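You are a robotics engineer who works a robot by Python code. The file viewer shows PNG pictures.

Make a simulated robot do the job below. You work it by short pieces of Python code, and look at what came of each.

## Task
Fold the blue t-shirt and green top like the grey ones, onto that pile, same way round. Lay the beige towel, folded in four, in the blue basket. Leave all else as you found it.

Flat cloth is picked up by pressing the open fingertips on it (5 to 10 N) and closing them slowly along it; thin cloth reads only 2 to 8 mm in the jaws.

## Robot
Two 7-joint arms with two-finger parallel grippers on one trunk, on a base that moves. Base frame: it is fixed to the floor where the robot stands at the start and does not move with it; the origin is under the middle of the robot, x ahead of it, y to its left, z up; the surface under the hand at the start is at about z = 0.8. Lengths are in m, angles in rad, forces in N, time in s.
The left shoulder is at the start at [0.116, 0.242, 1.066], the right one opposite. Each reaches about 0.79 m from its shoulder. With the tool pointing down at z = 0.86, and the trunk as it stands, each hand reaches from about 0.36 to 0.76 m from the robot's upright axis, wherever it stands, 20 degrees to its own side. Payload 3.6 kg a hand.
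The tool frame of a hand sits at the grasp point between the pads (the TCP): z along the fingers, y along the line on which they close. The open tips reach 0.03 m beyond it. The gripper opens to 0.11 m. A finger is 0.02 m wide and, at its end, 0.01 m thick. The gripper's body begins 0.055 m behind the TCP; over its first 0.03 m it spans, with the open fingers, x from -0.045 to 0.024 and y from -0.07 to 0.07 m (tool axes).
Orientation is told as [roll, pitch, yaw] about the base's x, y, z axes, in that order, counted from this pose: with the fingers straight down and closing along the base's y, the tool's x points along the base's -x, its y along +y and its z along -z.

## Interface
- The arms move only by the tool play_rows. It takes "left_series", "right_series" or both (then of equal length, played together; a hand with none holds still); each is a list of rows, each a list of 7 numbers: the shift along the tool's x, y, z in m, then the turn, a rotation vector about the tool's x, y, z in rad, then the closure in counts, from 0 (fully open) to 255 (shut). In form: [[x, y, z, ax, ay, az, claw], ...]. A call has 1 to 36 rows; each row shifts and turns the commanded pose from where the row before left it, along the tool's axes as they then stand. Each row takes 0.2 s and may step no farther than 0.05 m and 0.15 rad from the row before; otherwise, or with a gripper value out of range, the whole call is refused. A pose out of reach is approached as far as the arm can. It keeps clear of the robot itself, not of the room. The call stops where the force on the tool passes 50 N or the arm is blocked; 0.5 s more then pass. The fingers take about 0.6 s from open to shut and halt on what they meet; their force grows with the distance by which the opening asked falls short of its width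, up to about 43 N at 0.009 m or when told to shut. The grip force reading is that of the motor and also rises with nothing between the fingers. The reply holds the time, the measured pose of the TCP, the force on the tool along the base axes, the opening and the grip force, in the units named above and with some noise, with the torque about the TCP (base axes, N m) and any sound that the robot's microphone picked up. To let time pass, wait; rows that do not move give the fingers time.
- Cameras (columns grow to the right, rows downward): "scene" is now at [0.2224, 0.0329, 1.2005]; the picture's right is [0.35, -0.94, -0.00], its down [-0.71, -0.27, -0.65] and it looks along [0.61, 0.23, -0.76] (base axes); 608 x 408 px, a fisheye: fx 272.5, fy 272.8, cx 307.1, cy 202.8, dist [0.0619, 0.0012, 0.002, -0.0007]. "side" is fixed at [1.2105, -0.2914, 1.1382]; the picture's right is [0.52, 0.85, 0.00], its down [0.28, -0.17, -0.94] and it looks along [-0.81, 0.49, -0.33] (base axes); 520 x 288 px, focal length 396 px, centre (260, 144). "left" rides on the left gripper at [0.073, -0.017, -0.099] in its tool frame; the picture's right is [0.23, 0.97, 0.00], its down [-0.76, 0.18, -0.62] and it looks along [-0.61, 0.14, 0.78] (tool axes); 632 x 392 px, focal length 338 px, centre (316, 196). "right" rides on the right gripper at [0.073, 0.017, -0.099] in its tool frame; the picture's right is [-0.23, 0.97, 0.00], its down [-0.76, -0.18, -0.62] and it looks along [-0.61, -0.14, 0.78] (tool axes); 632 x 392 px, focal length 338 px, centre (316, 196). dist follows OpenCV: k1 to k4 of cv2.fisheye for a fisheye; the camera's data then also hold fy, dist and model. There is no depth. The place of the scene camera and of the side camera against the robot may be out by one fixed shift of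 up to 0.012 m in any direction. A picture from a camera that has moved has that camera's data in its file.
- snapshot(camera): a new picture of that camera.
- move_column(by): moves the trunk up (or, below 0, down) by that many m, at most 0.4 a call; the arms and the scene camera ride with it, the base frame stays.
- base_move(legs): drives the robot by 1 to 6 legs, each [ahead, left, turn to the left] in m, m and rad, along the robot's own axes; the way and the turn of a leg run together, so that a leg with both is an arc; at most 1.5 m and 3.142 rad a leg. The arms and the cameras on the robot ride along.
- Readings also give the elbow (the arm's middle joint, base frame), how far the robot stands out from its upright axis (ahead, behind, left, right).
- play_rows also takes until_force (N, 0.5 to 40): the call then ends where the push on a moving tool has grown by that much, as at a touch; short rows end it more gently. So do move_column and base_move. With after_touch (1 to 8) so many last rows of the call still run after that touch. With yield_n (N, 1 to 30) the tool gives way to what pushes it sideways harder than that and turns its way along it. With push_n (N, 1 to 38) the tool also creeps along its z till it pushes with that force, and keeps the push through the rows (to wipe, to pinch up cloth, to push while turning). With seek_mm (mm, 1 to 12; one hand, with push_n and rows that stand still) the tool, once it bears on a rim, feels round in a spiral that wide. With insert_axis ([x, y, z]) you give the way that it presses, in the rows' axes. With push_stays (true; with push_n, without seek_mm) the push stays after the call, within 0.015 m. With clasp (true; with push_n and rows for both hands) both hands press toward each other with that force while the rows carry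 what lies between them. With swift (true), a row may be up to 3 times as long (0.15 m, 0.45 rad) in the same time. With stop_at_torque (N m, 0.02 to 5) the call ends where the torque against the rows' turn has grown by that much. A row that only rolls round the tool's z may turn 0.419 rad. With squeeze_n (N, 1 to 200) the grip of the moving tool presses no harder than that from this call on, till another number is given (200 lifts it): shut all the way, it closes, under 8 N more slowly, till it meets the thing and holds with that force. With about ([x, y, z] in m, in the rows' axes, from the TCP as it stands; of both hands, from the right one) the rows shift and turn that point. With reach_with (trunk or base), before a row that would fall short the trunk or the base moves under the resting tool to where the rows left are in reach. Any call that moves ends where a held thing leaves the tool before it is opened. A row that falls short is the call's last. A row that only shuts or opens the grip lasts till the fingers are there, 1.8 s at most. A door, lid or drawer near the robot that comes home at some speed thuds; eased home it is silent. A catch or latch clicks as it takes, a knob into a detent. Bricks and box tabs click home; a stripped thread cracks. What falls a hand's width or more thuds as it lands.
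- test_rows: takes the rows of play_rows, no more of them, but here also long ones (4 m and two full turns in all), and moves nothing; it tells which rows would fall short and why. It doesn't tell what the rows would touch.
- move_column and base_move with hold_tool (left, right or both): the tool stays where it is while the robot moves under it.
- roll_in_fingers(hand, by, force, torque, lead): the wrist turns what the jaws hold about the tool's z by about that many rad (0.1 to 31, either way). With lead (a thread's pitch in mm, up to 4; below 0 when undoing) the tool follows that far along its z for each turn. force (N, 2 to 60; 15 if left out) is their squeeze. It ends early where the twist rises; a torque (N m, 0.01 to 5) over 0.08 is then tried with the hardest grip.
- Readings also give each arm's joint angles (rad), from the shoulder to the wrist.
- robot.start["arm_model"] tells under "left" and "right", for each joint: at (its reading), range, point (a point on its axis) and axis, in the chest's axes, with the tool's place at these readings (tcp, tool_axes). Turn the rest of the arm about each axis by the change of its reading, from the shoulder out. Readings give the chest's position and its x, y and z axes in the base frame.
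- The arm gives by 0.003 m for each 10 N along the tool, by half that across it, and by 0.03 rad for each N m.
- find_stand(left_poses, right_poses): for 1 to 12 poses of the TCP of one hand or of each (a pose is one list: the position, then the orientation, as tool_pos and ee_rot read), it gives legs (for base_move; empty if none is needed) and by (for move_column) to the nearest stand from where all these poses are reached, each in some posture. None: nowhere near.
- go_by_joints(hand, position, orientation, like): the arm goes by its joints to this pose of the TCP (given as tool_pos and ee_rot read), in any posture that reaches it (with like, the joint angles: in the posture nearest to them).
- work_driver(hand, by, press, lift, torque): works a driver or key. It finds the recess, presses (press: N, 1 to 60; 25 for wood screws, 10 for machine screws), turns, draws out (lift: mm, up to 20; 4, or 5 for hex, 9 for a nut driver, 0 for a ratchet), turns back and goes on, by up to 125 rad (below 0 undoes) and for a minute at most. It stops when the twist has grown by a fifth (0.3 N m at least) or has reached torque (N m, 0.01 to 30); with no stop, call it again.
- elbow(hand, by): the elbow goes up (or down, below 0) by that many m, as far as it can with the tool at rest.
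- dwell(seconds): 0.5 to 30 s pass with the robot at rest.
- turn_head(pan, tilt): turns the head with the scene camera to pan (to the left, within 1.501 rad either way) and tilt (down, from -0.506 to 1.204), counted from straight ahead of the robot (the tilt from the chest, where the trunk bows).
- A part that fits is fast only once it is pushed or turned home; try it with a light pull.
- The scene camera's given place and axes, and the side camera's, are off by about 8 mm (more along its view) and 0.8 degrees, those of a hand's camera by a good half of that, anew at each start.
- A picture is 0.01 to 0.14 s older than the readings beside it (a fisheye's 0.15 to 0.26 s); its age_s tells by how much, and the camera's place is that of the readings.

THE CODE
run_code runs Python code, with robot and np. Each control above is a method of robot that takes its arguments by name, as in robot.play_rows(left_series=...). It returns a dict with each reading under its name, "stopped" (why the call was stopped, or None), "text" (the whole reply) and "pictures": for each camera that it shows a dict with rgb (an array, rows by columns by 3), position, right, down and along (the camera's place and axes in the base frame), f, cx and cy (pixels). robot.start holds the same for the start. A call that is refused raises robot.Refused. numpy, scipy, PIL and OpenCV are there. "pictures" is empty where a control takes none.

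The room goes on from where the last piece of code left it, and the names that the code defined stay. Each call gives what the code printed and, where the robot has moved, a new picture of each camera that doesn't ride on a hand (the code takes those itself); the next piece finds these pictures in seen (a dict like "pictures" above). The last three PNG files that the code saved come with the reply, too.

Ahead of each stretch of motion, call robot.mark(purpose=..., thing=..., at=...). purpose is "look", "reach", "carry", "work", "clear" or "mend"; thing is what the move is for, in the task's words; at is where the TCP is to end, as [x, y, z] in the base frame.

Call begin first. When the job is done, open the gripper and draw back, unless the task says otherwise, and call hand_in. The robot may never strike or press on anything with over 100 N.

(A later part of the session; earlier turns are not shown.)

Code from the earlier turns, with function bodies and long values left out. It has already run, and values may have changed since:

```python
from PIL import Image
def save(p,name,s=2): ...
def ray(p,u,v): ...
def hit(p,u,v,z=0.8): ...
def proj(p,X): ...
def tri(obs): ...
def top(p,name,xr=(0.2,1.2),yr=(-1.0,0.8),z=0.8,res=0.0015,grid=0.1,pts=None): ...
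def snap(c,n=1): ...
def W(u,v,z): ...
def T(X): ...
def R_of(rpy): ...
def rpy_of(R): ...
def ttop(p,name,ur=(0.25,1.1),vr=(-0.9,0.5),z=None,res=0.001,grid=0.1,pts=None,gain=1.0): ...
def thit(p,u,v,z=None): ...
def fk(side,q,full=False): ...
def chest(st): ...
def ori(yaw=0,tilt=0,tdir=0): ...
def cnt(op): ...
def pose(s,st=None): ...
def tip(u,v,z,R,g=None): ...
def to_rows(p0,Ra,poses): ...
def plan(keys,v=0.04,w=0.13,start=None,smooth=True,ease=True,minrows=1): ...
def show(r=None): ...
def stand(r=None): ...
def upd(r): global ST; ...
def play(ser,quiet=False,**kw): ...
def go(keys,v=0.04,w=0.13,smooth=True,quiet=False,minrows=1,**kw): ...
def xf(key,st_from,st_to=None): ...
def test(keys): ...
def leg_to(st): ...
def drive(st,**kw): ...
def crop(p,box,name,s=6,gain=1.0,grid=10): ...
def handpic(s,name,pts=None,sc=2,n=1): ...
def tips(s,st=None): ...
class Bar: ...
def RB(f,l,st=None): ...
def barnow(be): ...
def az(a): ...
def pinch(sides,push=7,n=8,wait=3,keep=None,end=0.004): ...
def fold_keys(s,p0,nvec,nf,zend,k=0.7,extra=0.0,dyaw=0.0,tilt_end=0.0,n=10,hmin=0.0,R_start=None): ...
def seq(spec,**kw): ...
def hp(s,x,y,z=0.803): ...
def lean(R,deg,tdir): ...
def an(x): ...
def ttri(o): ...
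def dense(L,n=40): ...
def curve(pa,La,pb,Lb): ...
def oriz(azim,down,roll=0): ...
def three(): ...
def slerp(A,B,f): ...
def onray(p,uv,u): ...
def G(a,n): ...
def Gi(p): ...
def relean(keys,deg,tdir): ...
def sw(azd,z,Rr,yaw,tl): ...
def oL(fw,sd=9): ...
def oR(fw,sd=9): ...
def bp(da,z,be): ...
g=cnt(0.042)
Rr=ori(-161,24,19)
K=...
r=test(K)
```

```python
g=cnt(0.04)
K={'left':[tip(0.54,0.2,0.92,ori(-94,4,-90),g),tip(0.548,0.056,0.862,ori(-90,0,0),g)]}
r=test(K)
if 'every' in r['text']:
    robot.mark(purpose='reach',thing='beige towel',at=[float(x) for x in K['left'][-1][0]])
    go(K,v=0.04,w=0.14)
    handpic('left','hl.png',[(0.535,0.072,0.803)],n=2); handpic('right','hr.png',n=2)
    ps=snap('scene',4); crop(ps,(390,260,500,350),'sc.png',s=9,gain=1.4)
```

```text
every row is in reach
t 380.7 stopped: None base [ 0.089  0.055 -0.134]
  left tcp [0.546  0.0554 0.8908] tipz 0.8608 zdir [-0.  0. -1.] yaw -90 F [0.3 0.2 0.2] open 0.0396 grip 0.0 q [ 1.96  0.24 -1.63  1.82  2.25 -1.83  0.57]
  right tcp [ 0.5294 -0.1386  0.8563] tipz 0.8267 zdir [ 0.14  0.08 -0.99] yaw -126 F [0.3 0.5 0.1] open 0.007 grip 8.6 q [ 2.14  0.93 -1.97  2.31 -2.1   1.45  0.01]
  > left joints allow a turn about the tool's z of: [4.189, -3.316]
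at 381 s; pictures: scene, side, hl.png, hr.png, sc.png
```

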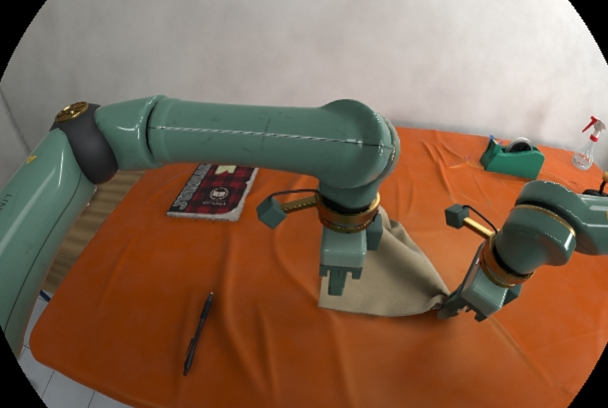

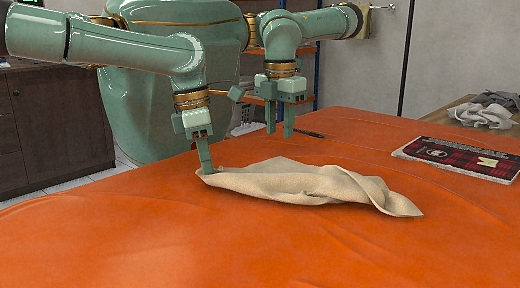

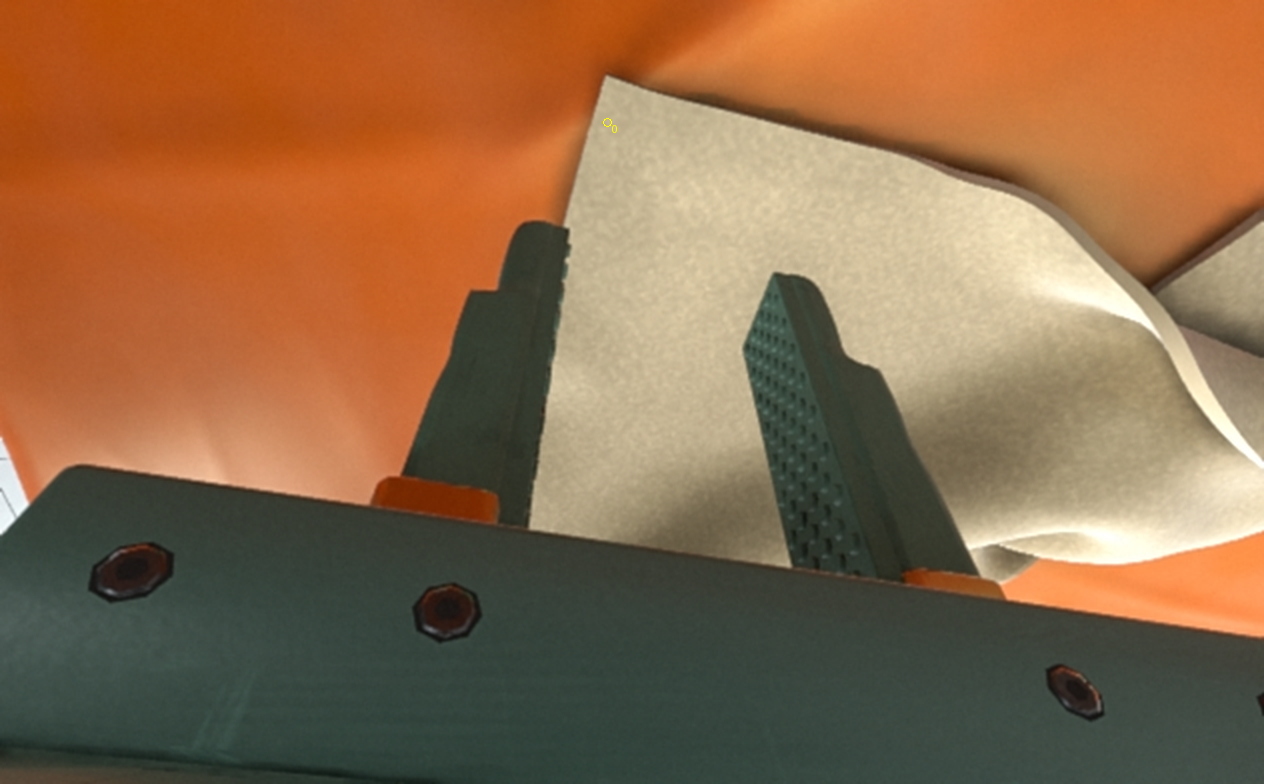

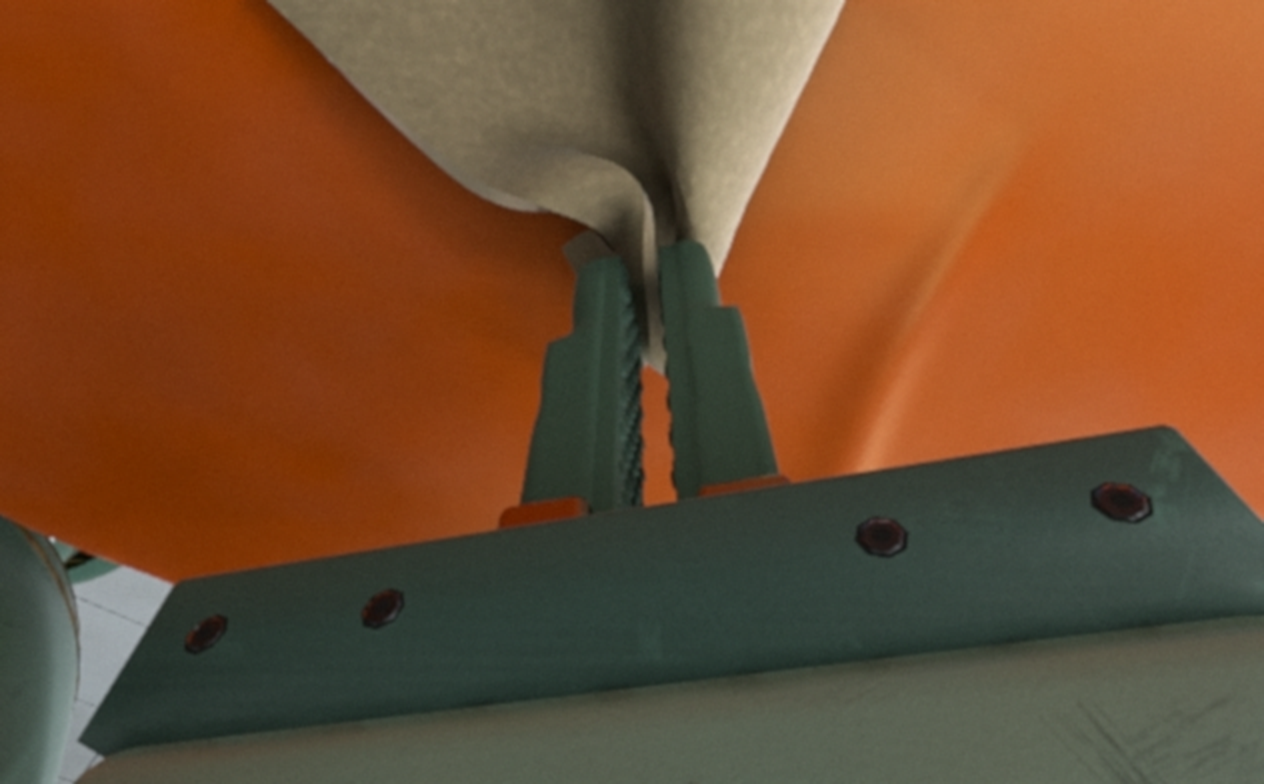

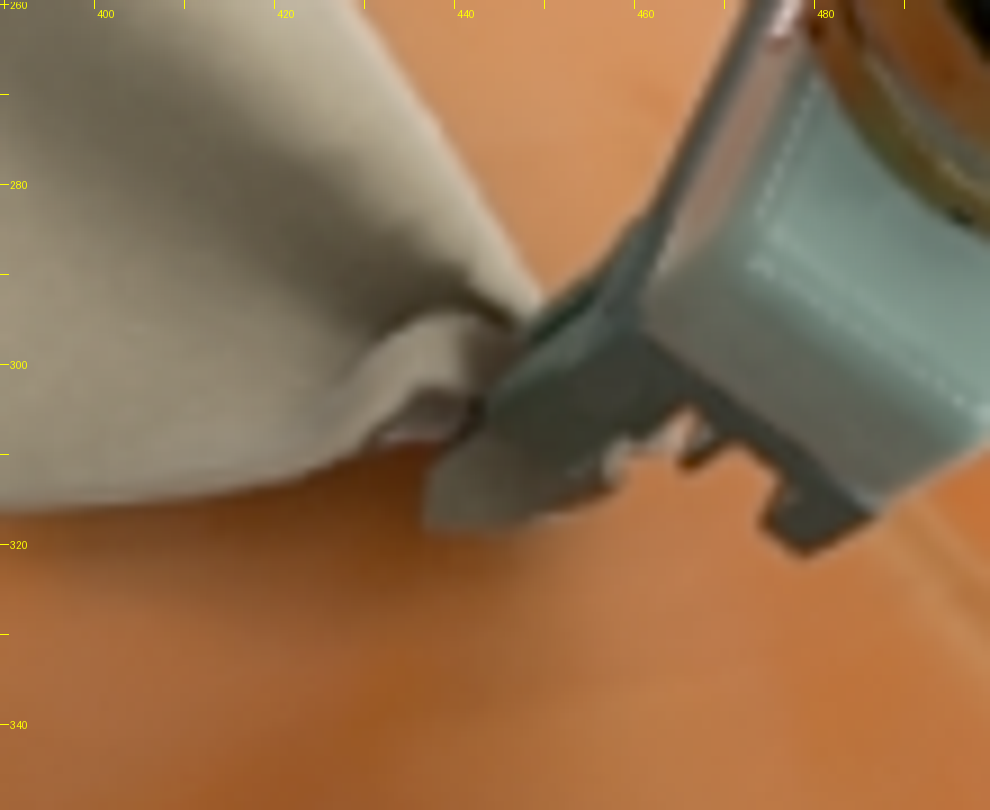

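```python
cB=hp('left',607,75,0.802); e1=hp('left',567,215,0.802); e2=hp('left',900,150,0.802); print(cB,e1,e2)
g=cnt(0.04)
cc=np.array([cB[0]-0.007+0.02, cB[1]-0.017])
K={'left':[tip(*cc,0.83,ori(-90),g),tip(*cc,0.806,ori(-90),g)]}
r=test(K)
if 'every' in r['text']:
    go(K,v=0.025,w=0.1,quiet=True)
    a=snap('left')
    r=pinch(['left'],keep={'left':1},wait=4)
    b=snap('left'); Image.fromarray(np.hstack([a['rgb'],b['rgb']])).save('hh.png')
    print(tips('left'),tips('right'))
```

```text
[0.5327 0.0834 0.802 ] [0.5289 0.0433 0.802 ] [0.6154 0.0825 0.802 ]
every row is in reach
t 384.6 stopped: None base [ 0.089  0.055 -0.134]
  left tcp [0.5635 0.0661 0.8291] tipz 0.7991 zdir [-0. -0. -1.] yaw -90 F [-2.9 -0.6  5.7] open 0.0064 grip 6.7 q [ 1.82  0.27 -1.68  1.77  2.07 -1.77  0.49]
  right tcp [ 0.5291 -0.1386  0.8563] tipz 0.8267 zdir [ 0.14  0.08 -0.99] yaw -126 F [0.4 0.5 0.2] open 0.007 grip 7.8 q [ 2.14  0.93 -1.97  2.31 -2.1   1.45  0.01]
  > left joints allow a turn about the tool's z of: [4.014, -3.316]
[0.5634 0.0661 0.7991] [ 0.5334 -0.1362  0.8267]
at 385 s; pictures: scene, side, hh.png
```

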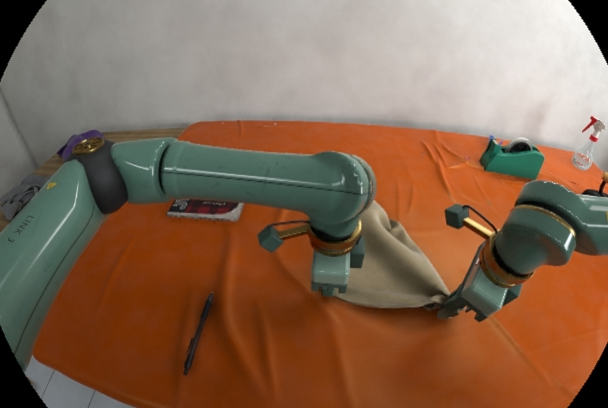

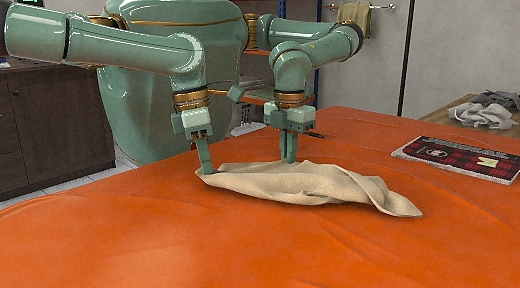

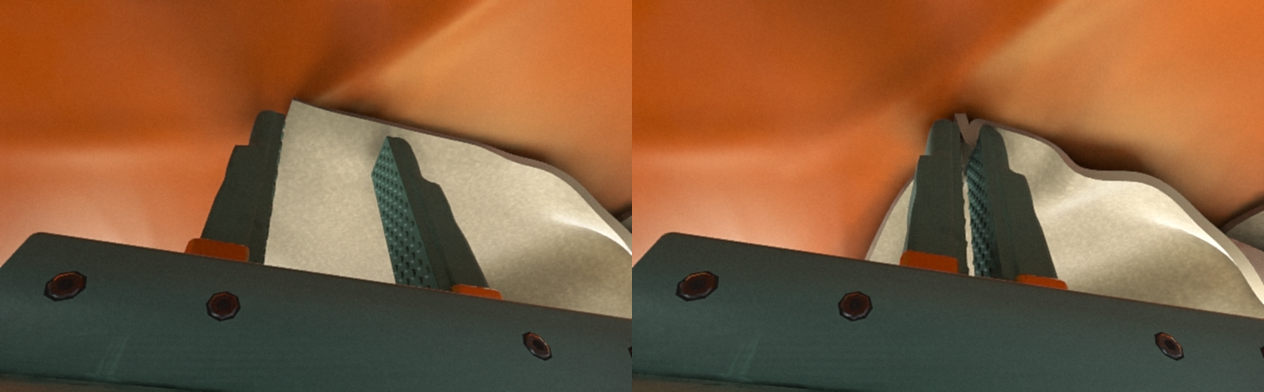

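```python
def tl(fw): return lean(ori(-90,6,-90),fw,0)
def trr(fw,yaw=-90): return lean(ori(yaw,6,90),fw,0)
K={'left':[tip(0.565,0.067,0.84,tl(3)),tip(0.60,0.08,0.95,tl(15)),tip(0.66,0.095,1.10,tl(32)),tip(0.70,0.105,1.28,tl(48))],
   'right':[tip(0.545,-0.138,0.85,trr(9,-118)),tip(0.592,-0.127,0.95,trr(17,-102)),tip(0.66,-0.113,1.10,trr(32,-92)),tip(0.70,-0.104,1.28,trr(48))]}
r=test(K)
if 'every' in r['text']:
    robot.mark(purpose='work',thing='beige towel',at=[float(x) for x in K['left'][-1][0]])
    go(K,v=0.03,w=0.11)
    upd(robot.turn_head(pan=-0.1,tilt=0.4))
    ps=snap('scene',3); save(ps,'sc.png'); p=snap('side',3); save(p,'sd.png')
    a=snap('left'); b=snap('right'); Image.fromarray(np.hstack([a['rgb'],b['rgb']])).save('hh.png')
```

```text
every row is in reach
t 388.9 stopped: None base [ 0.089  0.055 -0.134]
  left tcp [0.6768 0.11   1.2969] tipz 1.2770 zdir [ 0.74 -0.11 -0.66] yaw -90 F [ 0.4 -0.2 -0.5] open 0.0039 grip 42.8 q [ 2.51  0.26 -1.29  1.29  2.08 -2.04  0.11]
  right tcp [ 0.6773 -0.1078  1.3007] tipz 1.2808 zdir [ 0.74  0.11 -0.66] yaw -90 F [ 0.1  4.1 -0.5] open 0.0065 grip 5.9 q [ 2.74  0.55 -1.65  1.41 -1.98  1.73 -1.25]
  > left joints allow a turn about the tool's z of: [3.491, -3.142]
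  > right joints allow a turn about the tool's z of: [4.712, -1.745]
at 391 s; pictures: scene, side, sc.png, sd.png, hh.png
```

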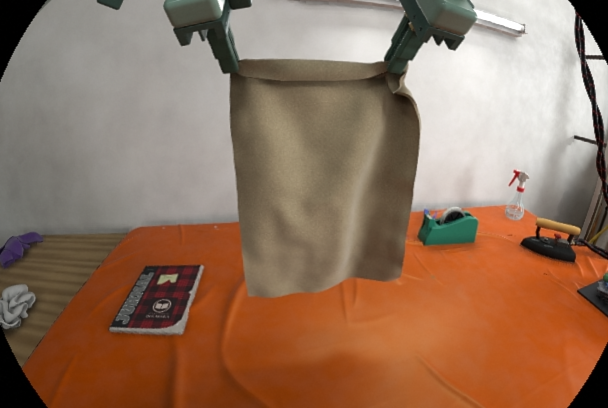

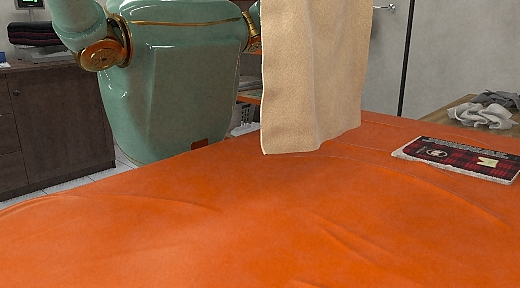

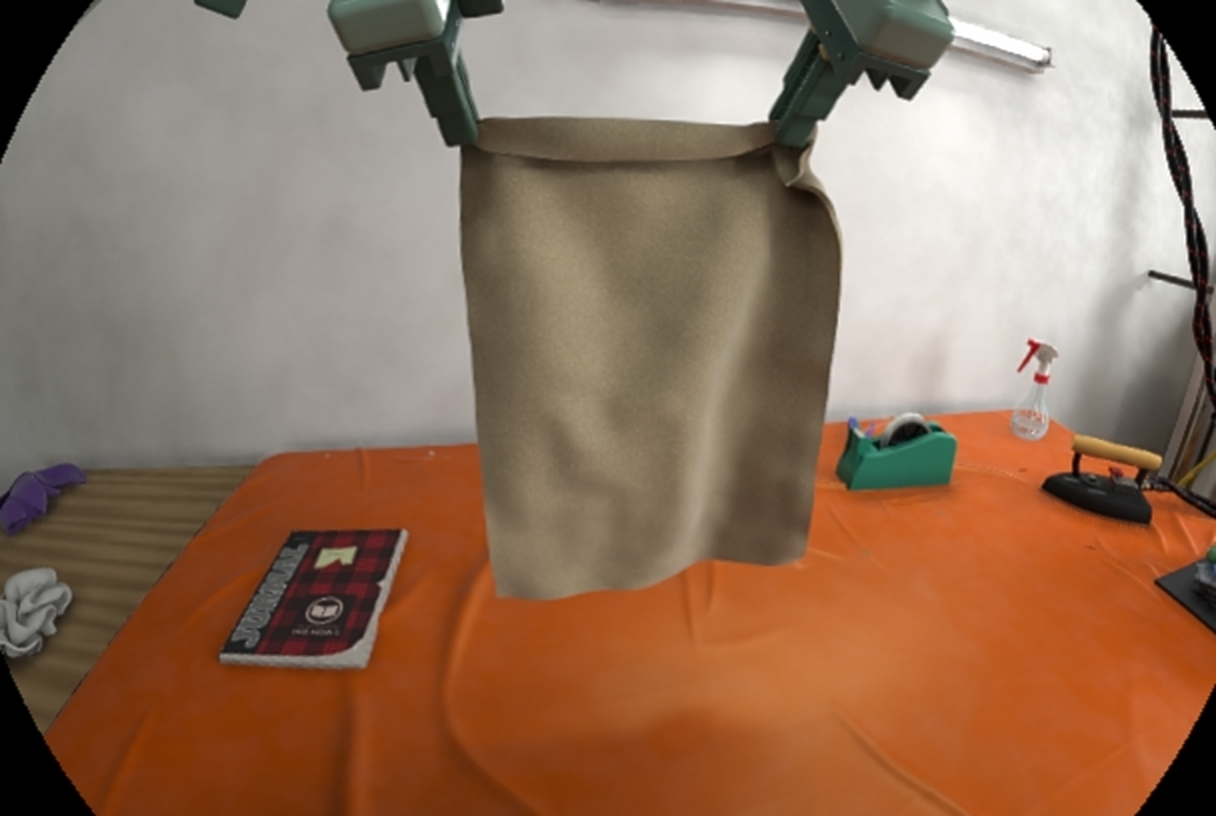

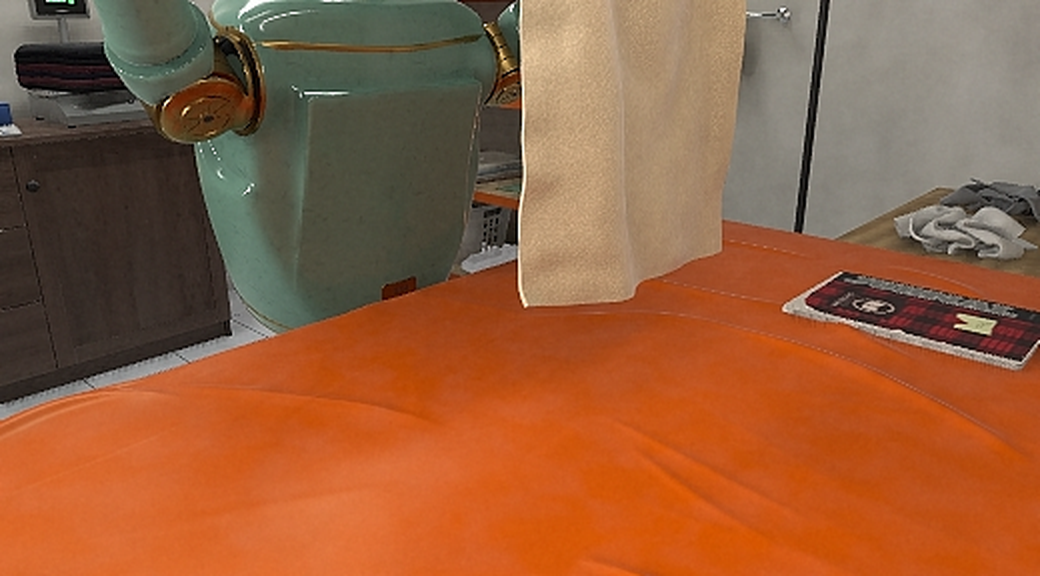

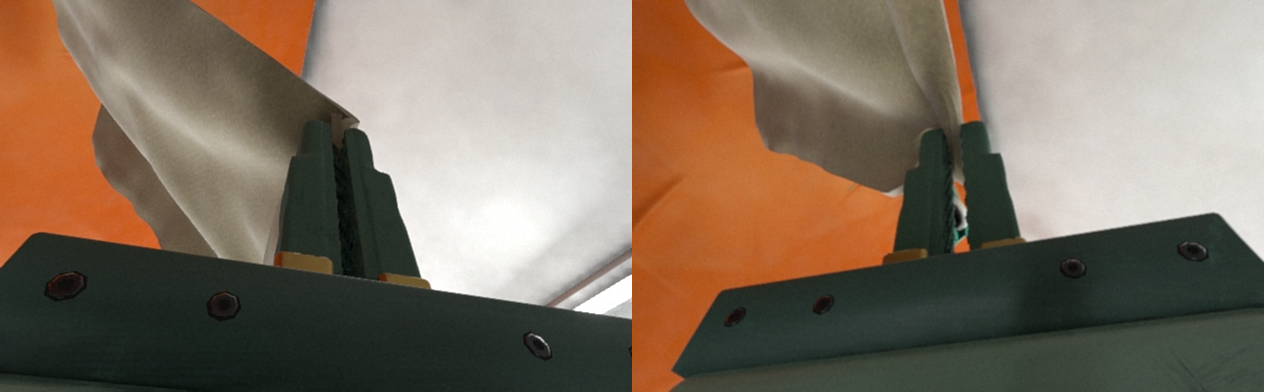

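```python
for nm,L_ in dict(bl=[(ps,497/2,597/2),(p,721/2,252/2)],br=[(ps,806/2,556/2),(p,525/2,306/2)],mid=[(ps,660/2,585/2),(p,630/2,299/2)]).items():
    q,e=ttri(L_); print(nm,q.round(3),e.round(4))
for x,y in ((461,150),(842,250),(812,185),(787,185),(620,118),(620,160)): print(onray(ps,(x/2,y/2),0.705).round(3))
crop(ps,(370,40,440,130),'cr.png',s=10,gain=1.6)
print(tips('left'),tips('right'))
```

```text
bl [0.711 0.111 0.909] [0.0021 0.0021]
br [ 0.712 -0.174  0.928] [0.0026 0.0026]
mid [ 0.717 -0.04   0.902] [0.0026 0.0026]
[0.705 0.103 1.271]
[ 0.705 -0.162  1.206]
[ 0.705 -0.133  1.251]
[ 0.705 -0.114  1.25 ]
[0.705 0.001 1.289]
[0.705 0.001 1.262]
[0.6989 0.1069 1.2767] [ 0.6997 -0.1046  1.2808]
at 391 s; pictures: cr.png
```

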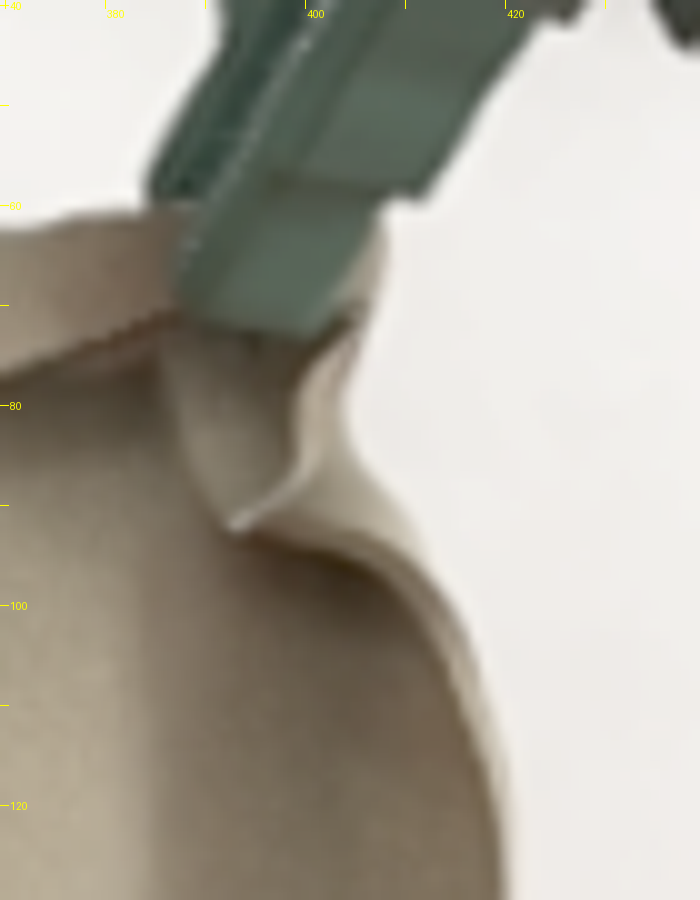

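```python
B=Bar(); c=np.array(barnow(0)); print(c)
vb=c[1]
L=[tuple(c),(0.725,vb,1.195,90,0),(0.705,vb,1.148,90,-2),(0.60,vb,1.05,90,-14),(0.50,vb,0.955,90,-32),(0.462,vb,0.915,90,-42)]
k=B.path(L); r=test(k)
if 'every' in r['text']:
    robot.mark(purpose='work',thing='beige towel',at=[float(x) for x in k['left'][-1][0]])
    go(k,v=0.026,w=0.1)
    upd(robot.turn_head(pan=-0.1,tilt=0.8))
    ps=snap('scene',3); save(ps,'sc.png'); p=snap('side',3); save(p,'sd.png')
    ttop(ps,'tt.png',ur=(0.4,0.85),vr=(-0.3,0.25),res=0.0006,z=0.803,grid=0.05)
```

```text
[ 0.6993  0.0012  1.2788 90.2152  0.    ]
every row is in reach
t 396.1 stopped: None base [ 0.089  0.055 -0.134]
  left tcp [0.4587 0.1096 0.9427] tipz 0.9131 zdir [ 0.11 -0.11 -0.99] yaw -90 F [ 0.4 -0.5  0.1] open 0.0039 grip 42.6 q [ 2.13  0.48 -1.57  2.33  2.23 -1.71  0.81]
  right tcp [ 0.4591 -0.1072  0.9465] tipz 0.9169 zdir [ 0.11  0.11 -0.99] yaw -90 F [0.2 0.4 0.1] open 0.0062 grip 4.5 q [ 2.27  0.91 -1.7   2.49 -1.86  1.66 -0.51]
  > left joints allow a turn about the tool's z of: [4.538, -2.967]
  > right joints allow a turn about the tool's z of: [4.189, -2.443]
at 397 s; pictures: scene, side, sc.png, sd.png, tt.png
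```

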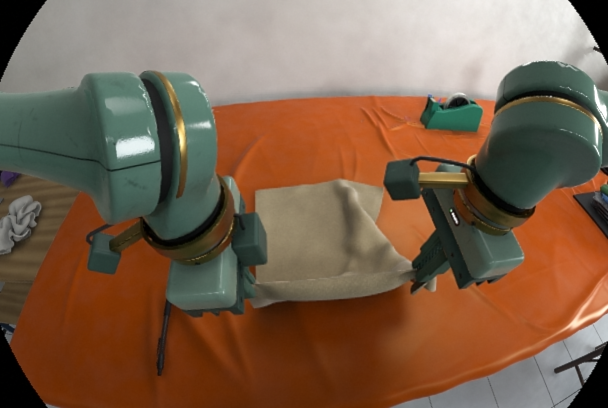

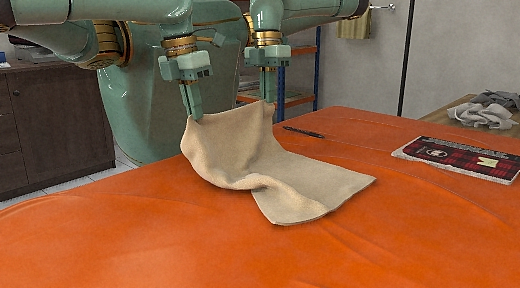

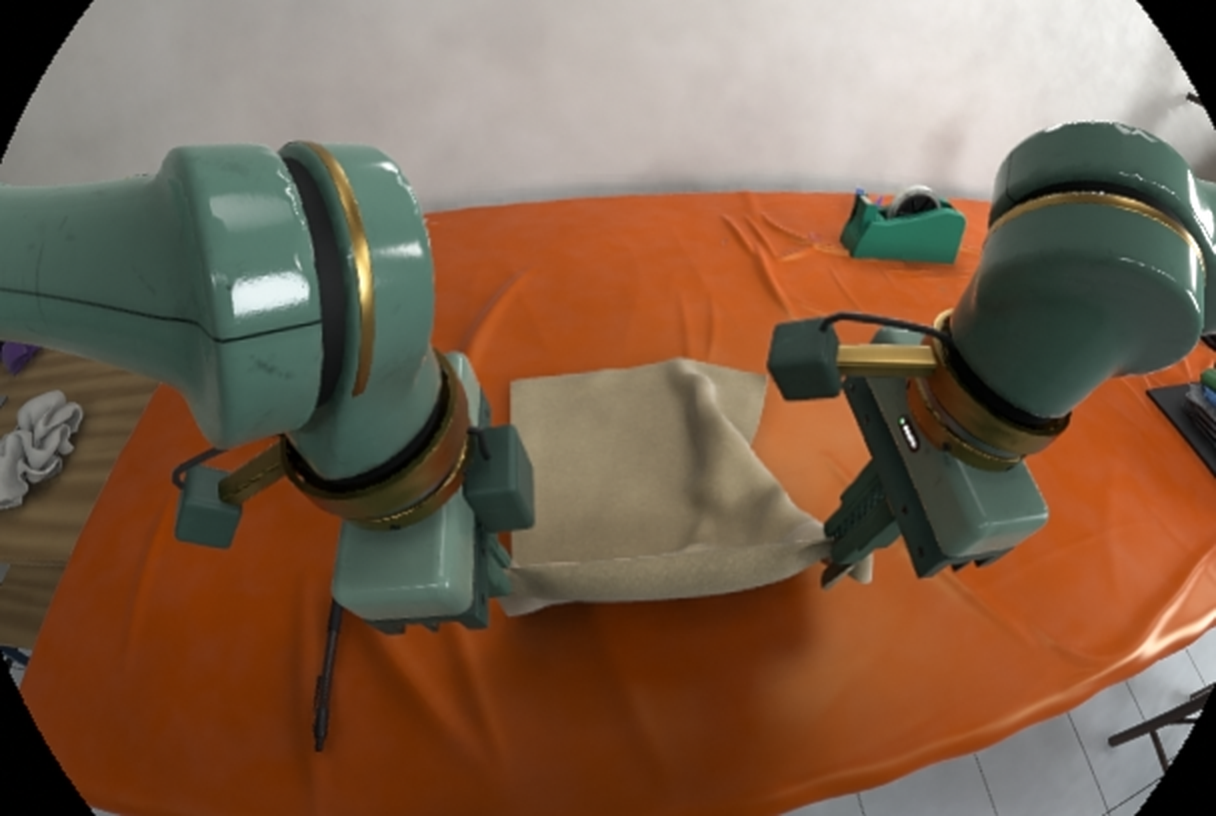

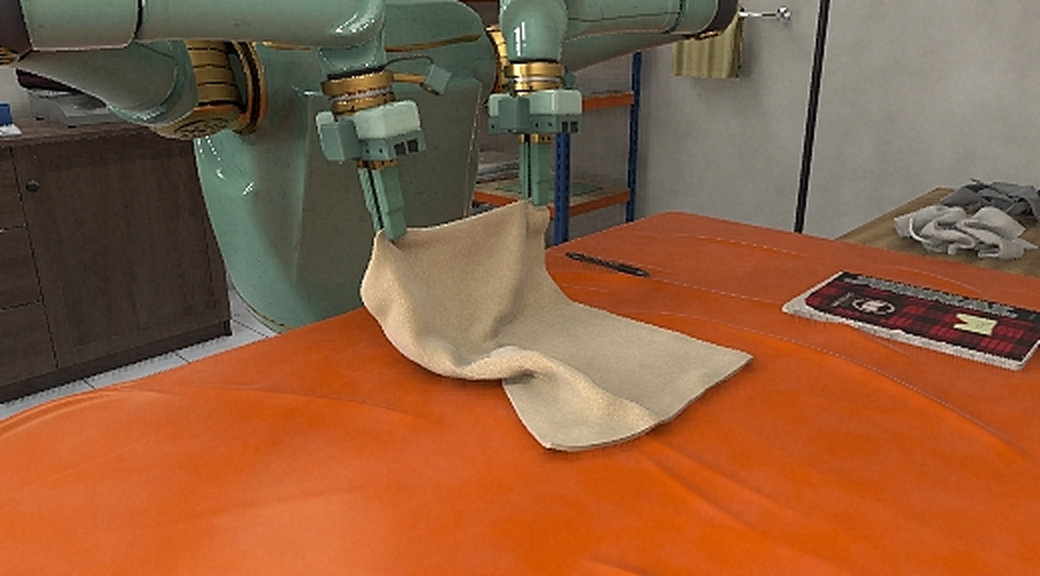

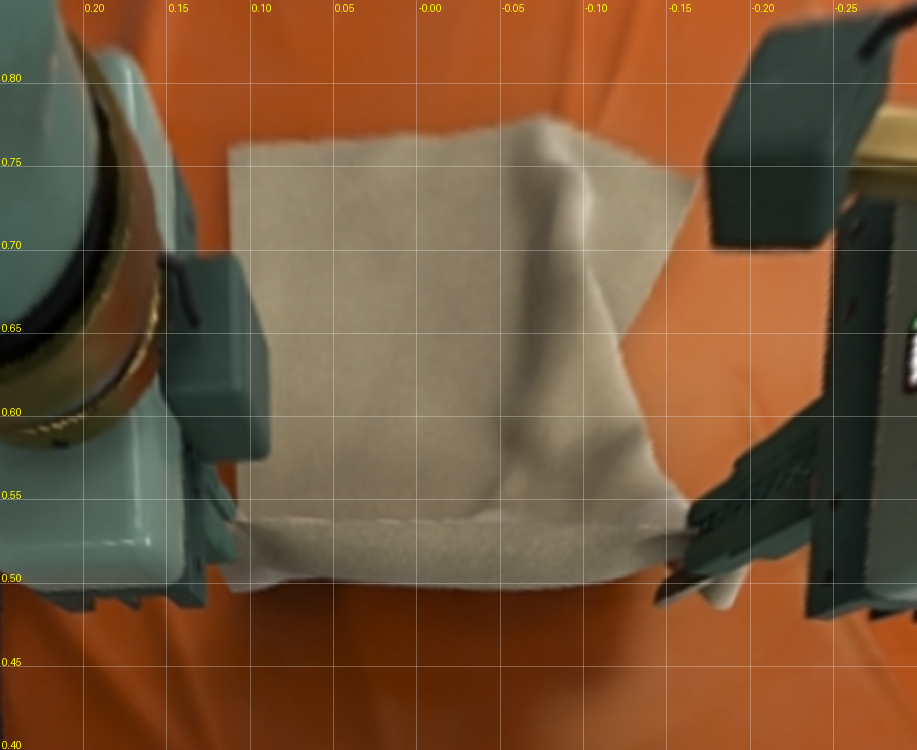

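```python
for nm,(x,y) in dict(C=(511,380),D=(767,374),Dm=(710,363),Ds=(751,445)).items(): print(nm,thit(ps,x/2-.25,y/2-.25,0.803).round(3))
tL,tR=tips('left'),tips('right'); Rl,Rr=pose('left')[1],pose('right')[1]; g=cnt(0.025)
S={s:[tip(0.455,t[1],0.895,lean(R_,-5,0),255),tip(0.448,t[1],0.865,lean(R_,-10,0),255),tip(0.445,t[1],0.845,lean(R_,-12,0),255),tip(0.445,t[1],0.845,lean(R_,-12,0),g),tip(0.445,t[1],0.85,lean(R_,-12,0),g),tip(0.452,t[1],0.885,lean(R_,-12,0),g)] for s,t,R_ in (('left',tL,Rl),('right',tR,Rr))}
g=cnt(0.04)
K={'left':[tip(0.55,0.11,0.92,ori(-90,3,-90),g),tip(0.70,0.107,0.895,ori(-89,0,0),g),tip(0.738,0.104,0.862,ori(-88,0,0),g)],
   'right':[tip(0.55,-0.12,0.92,ori(-97,3,90),g),tip(0.69,-0.14,0.895,ori(-108,0,0),g),tip(0.728,-0.146,0.862,ori(-112,0,0),g)]}
r=test({s:S[s]+K[s] for s in S})
if 'every' in r['text']:
    robot.mark(purpose='mend',thing='beige towel',at=[float(x) for x in K['left'][-1][0]])
    seq(S,quiet=True); go(K,v=0.04,w=0.13)
    handpic('left','hl.png',n=2); handpic('right','hr.png',n=2)
    ps=snap('scene',2); save(ps,'sc.png')
```

```text
C [0.763 0.112 0.803]
D [ 0.743 -0.17   0.803]
Dm [ 0.768 -0.109  0.803]
Ds [ 0.645 -0.122  0.803]
every row is in reach
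t 401.6 stopped: None base [ 0.089  0.055 -0.134]
  left tcp [0.7379 0.104  0.8912] tipz 0.8612 zdir [-0.01 -0.   -1.  ] yaw -88 F [ 0.2 -0.4 -0.1] open 0.0384 grip 0.0 q [ 1.88  0.09 -1.55  0.92  2.23 -1.96 -0.07]
  right tcp [ 0.728  -0.1445  0.8907] tipz 0.8607 zdir [-0. -0. -1.] yaw -112 F [ 0.3 -0.3  0.6] open 0.0384 grip 0.0 q [ 2.06  0.48 -1.89  1.24 -1.85  1.72 -1.01]
  > left joints allow a turn about the tool's z of: [3.142, -3.316]
  > right joints allow a turn about the tool's z of: [4.363, -1.92]
at 402 s; pictures: scene, side, hl.png, hr.png, sc.png
```

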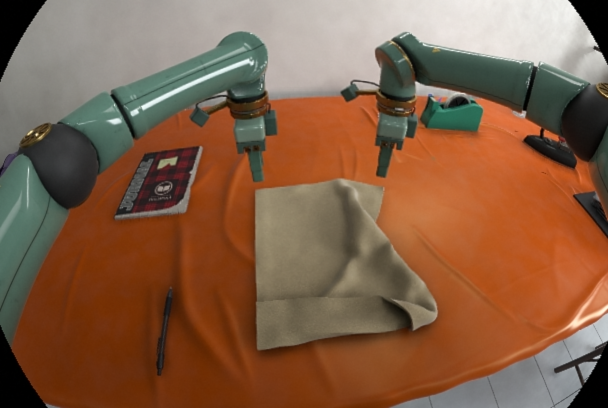

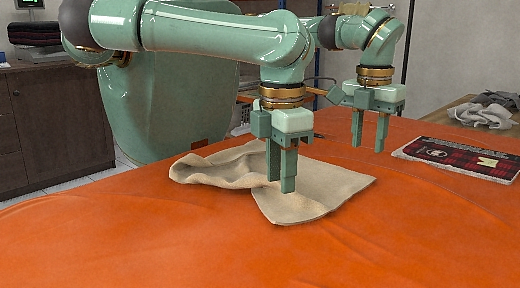

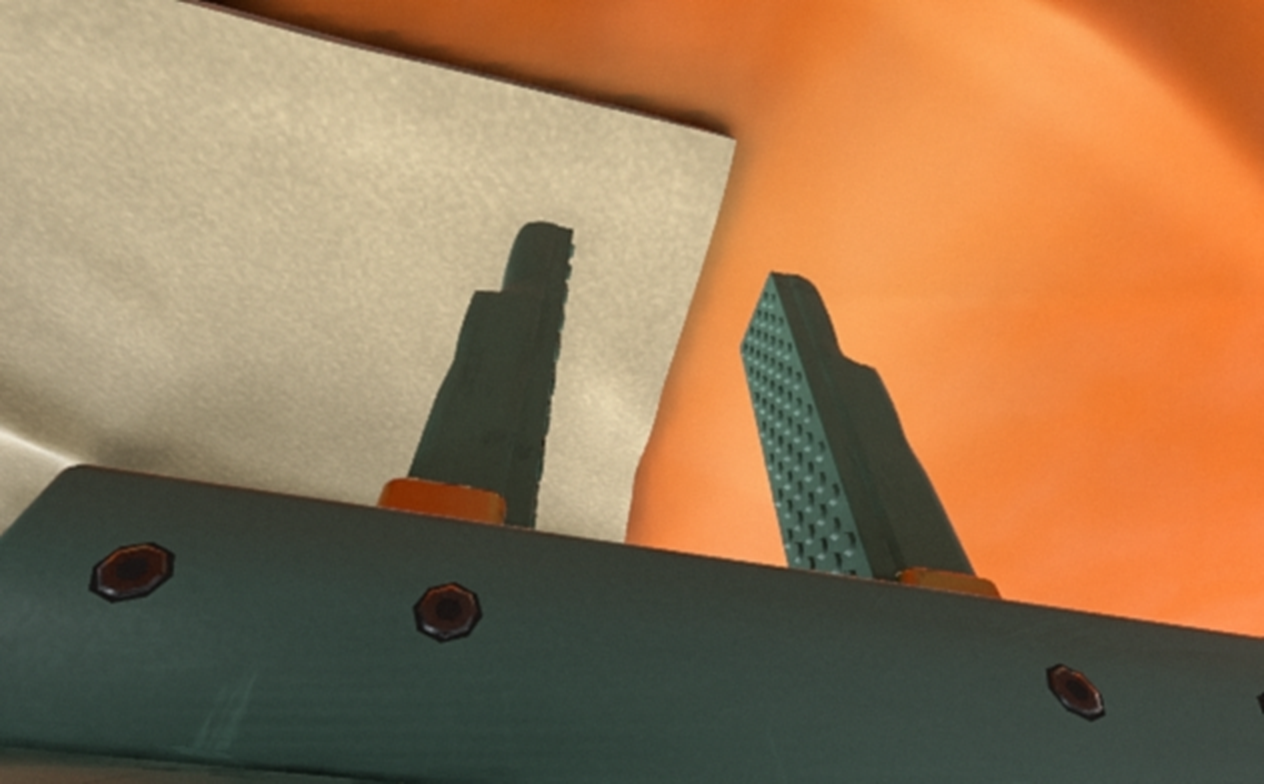

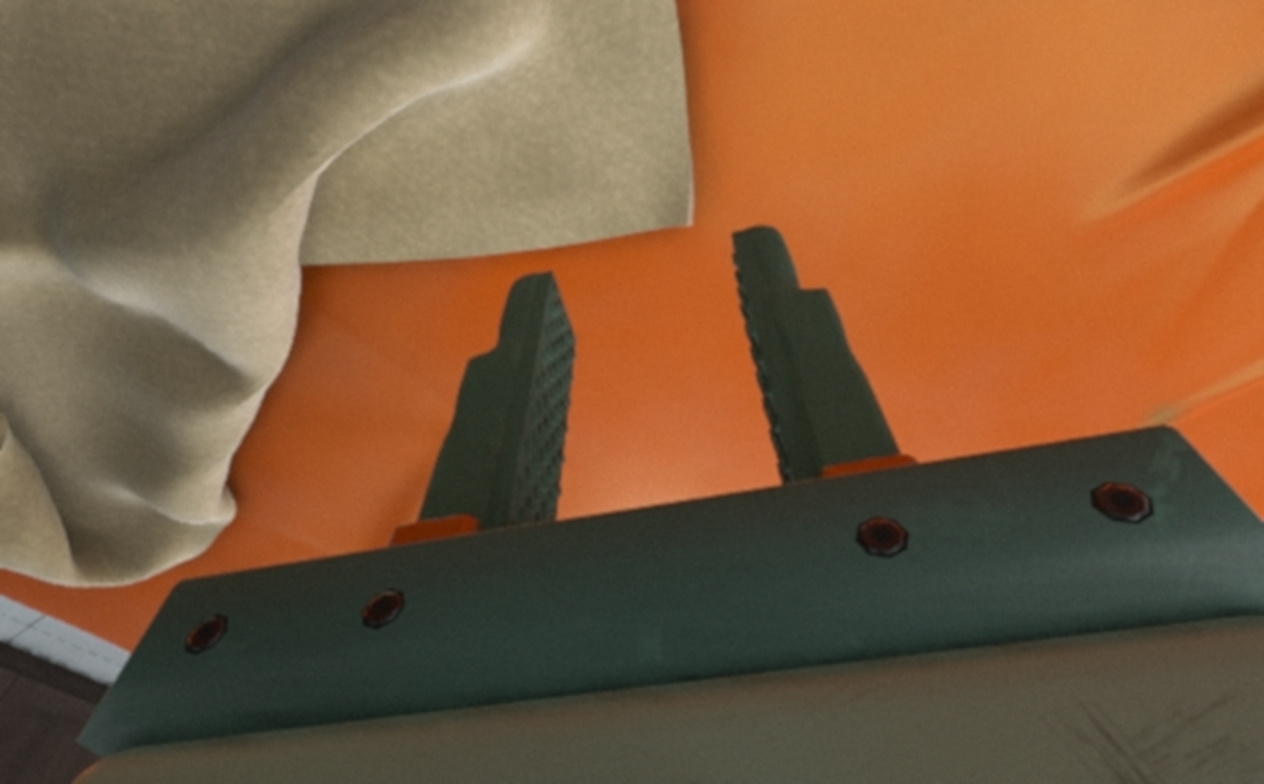

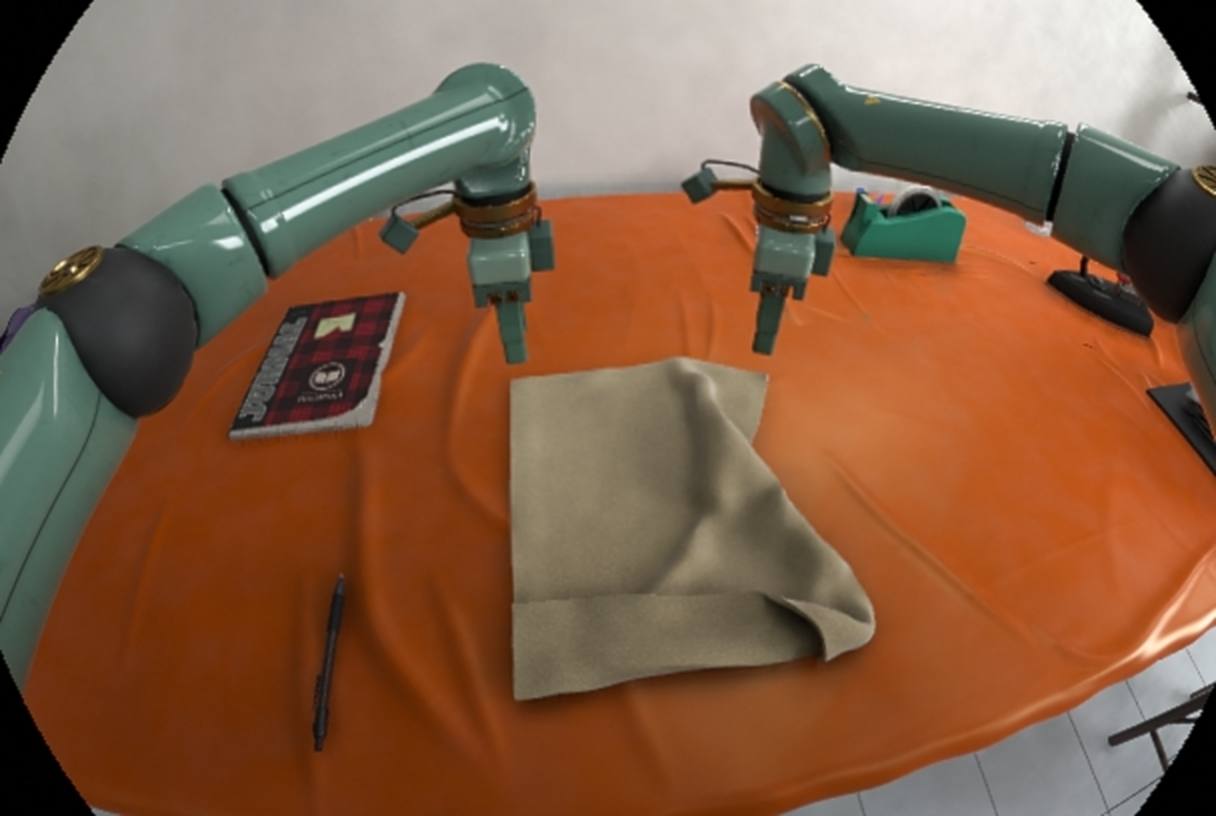

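```python
cC=hp('left',735,140,0.802); eC=hp('left',690,300,0.802); cD=hp('right',692,225,0.803); eD=hp('right',678,5,0.803); print(cC,eC,cD,eD)
K={}; g=cnt(0.04)
for s,c_,e_ in (('left',cC,eC),('right',cD,eD)):
    d_=(e_-c_)[:2]; d_/=np.linalg.norm(d_); nn=np.array([d_[1],-d_[0]]); nn*=np.sign(nn[0])
    yaw=np.degrees(np.arctan2(nn[1],nn[0]))-90; cc=c_[:2]+d_*0.016+nn*(0.007-0.02); print(s,yaw,cc)
    K[s]=[tip(*cc,0.83,ori(yaw),g),tip(*cc,0.806,ori(yaw),g)]
r=test(K)
if 'every' in r['text']:
    robot.mark(purpose='reach',thing='beige towel',at=[float(x) for x in K['left'][-1][0]])
    go(K,v=0.025,w=0.1,quiet=True)
    a=snap('left'); b=snap('right')
    r=pinch(['left','right'],keep={'left':-1,'right':-1},wait=4,end=0.005)
    c_=snap('left'); d_=snap('right')
    Image.fromarray(np.vstack([np.hstack([a['rgb'],b['rgb']]),np.hstack([c_['rgb'],d_['rgb']])])).save('hh.png')
    print(tips('left'),tips('right'),np.linalg.norm(tips('left')-tips('right')))
```

```text
[0.7606 0.1238 0.802 ] [0.7644 0.0725 0.802 ] [ 0.7368 -0.1636  0.803 ] [ 0.764  -0.1131  0.803 ]
left -85.68082260441142 [0.7488 0.1069]
right -118.28190798405879 [ 0.7329 -0.1434]
every row is in reach
t 405.9 stopped: None base [ 0.089  0.055 -0.134]
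  left tcp [0.7331 0.105  0.8274] tipz 0.7974 zdir [ 0.01 -0.   -1.  ] yaw -86 F [3.9 0.3 7.3] open 0.0036 grip 43.3 q [ 1.76  0.12 -1.57  0.96  2.08 -1.83 -0.06]
  right tcp [ 0.7188 -0.1357  0.8271] tipz 0.7971 zdir [ 0.01  0.   -1.  ] yaw -118 F [ 2.1 -2.4  6.7] open 0.0049 grip 4.8 q [ 1.94  0.49 -1.88  1.29 -1.89  1.59 -0.79]
  > left joints allow a turn about the tool's z of: [2.967, -3.491]
  > right joints allow a turn about the tool's z of: [4.189, -2.094]
[0.7332 0.1049 0.7974] [ 0.719  -0.1357  0.7971] 0.24106510645614432
at 406 s; pictures: scene, side, hh.png
```

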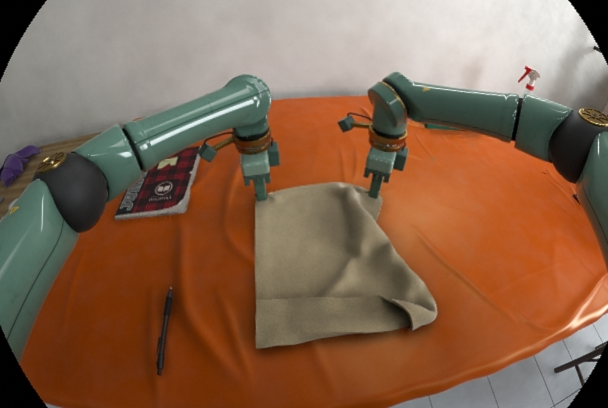

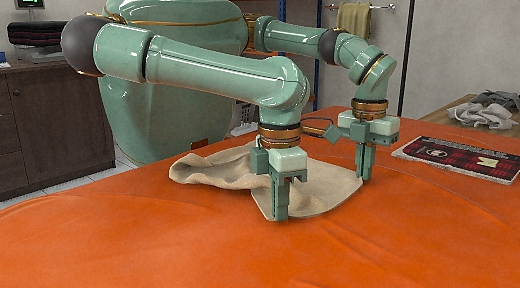

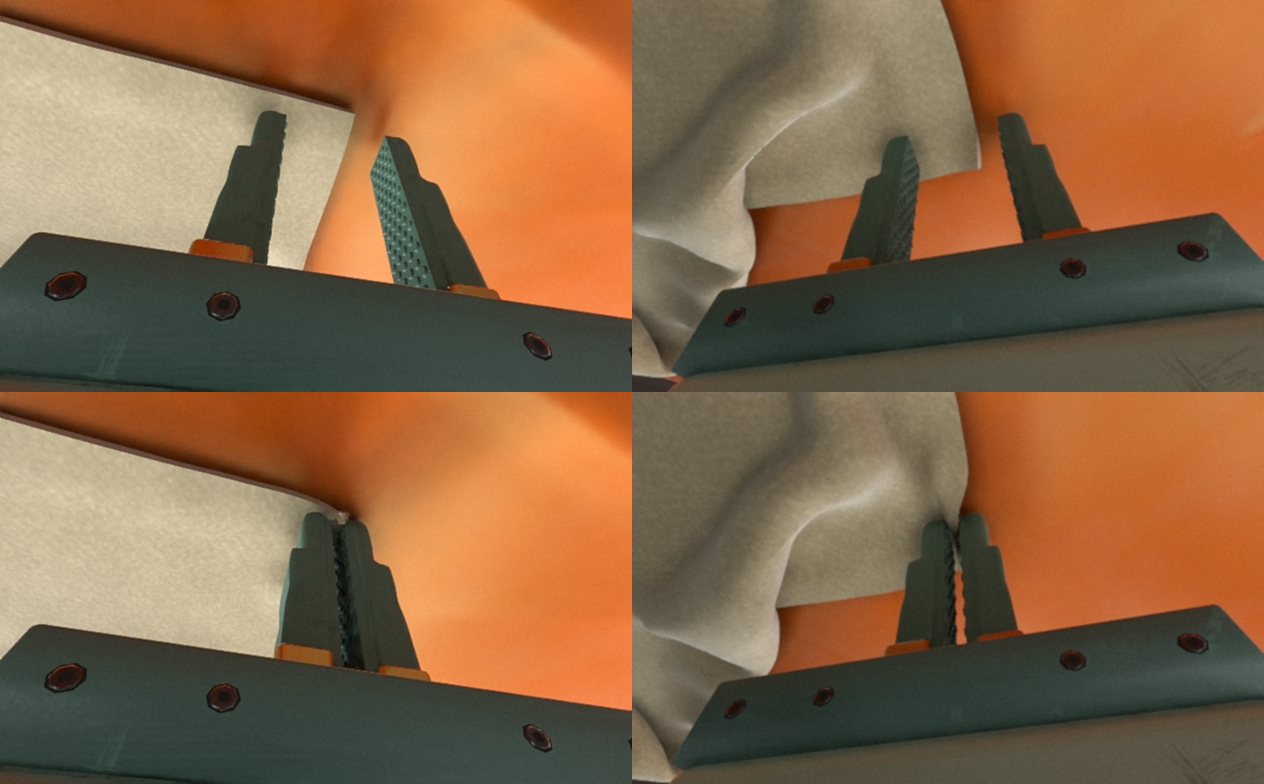

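```python
K={'left':[tip(0.73,0.108,0.84,tl(3)),tip(0.705,0.118,0.95,tl(10)),tip(0.685,0.127,1.10,tl(26)),tip(0.70,0.131,1.235,tl(42))],
   'right':[tip(0.72,-0.138,0.84,trr(3,-110)),tip(0.703,-0.136,0.95,trr(10,-96)),tip(0.685,-0.133,1.10,trr(26,-90)),tip(0.70,-0.131,1.235,trr(42))]}
r=test(K)
if 'every' in r['text']:
    robot.mark(purpose='work',thing='beige towel',at=[float(x) for x in K['left'][-1][0]])
    go(K,v=0.03,w=0.11)
    upd(robot.turn_head(pan=-0.1,tilt=0.55))
    ps=snap('scene',3); save(ps,'sc.png'); p=snap('side',3); save(p,'sd.png')
```

```text
every row is in reach
t 409.5 stopped: None base [ 0.089  0.055 -0.134]
  left tcp [0.6789 0.1334 1.2544] tipz 1.2322 zdir [ 0.66 -0.1  -0.74] yaw -90 F [ 0.1  0.2 -0.3] open 0.0032 grip 43.2 q [ 2.47  0.35 -1.33  1.39  2.16 -2.04  0.13]
  right tcp [ 0.6822 -0.1341  1.2545] tipz 1.2322 zdir [ 0.66  0.11 -0.74] yaw -90 F [-0.1  2.4 -0.2] open 0.0026 grip 42.8 q [ 2.67  0.63 -1.66  1.47 -1.97  1.77 -1.29]
  > left joints allow a turn about the tool's z of: [3.491, -3.142]
  > right joints allow a turn about the tool's z of: [4.712, -1.745]
at 411 s; pictures: scene, side, sc.png, sd.png
```

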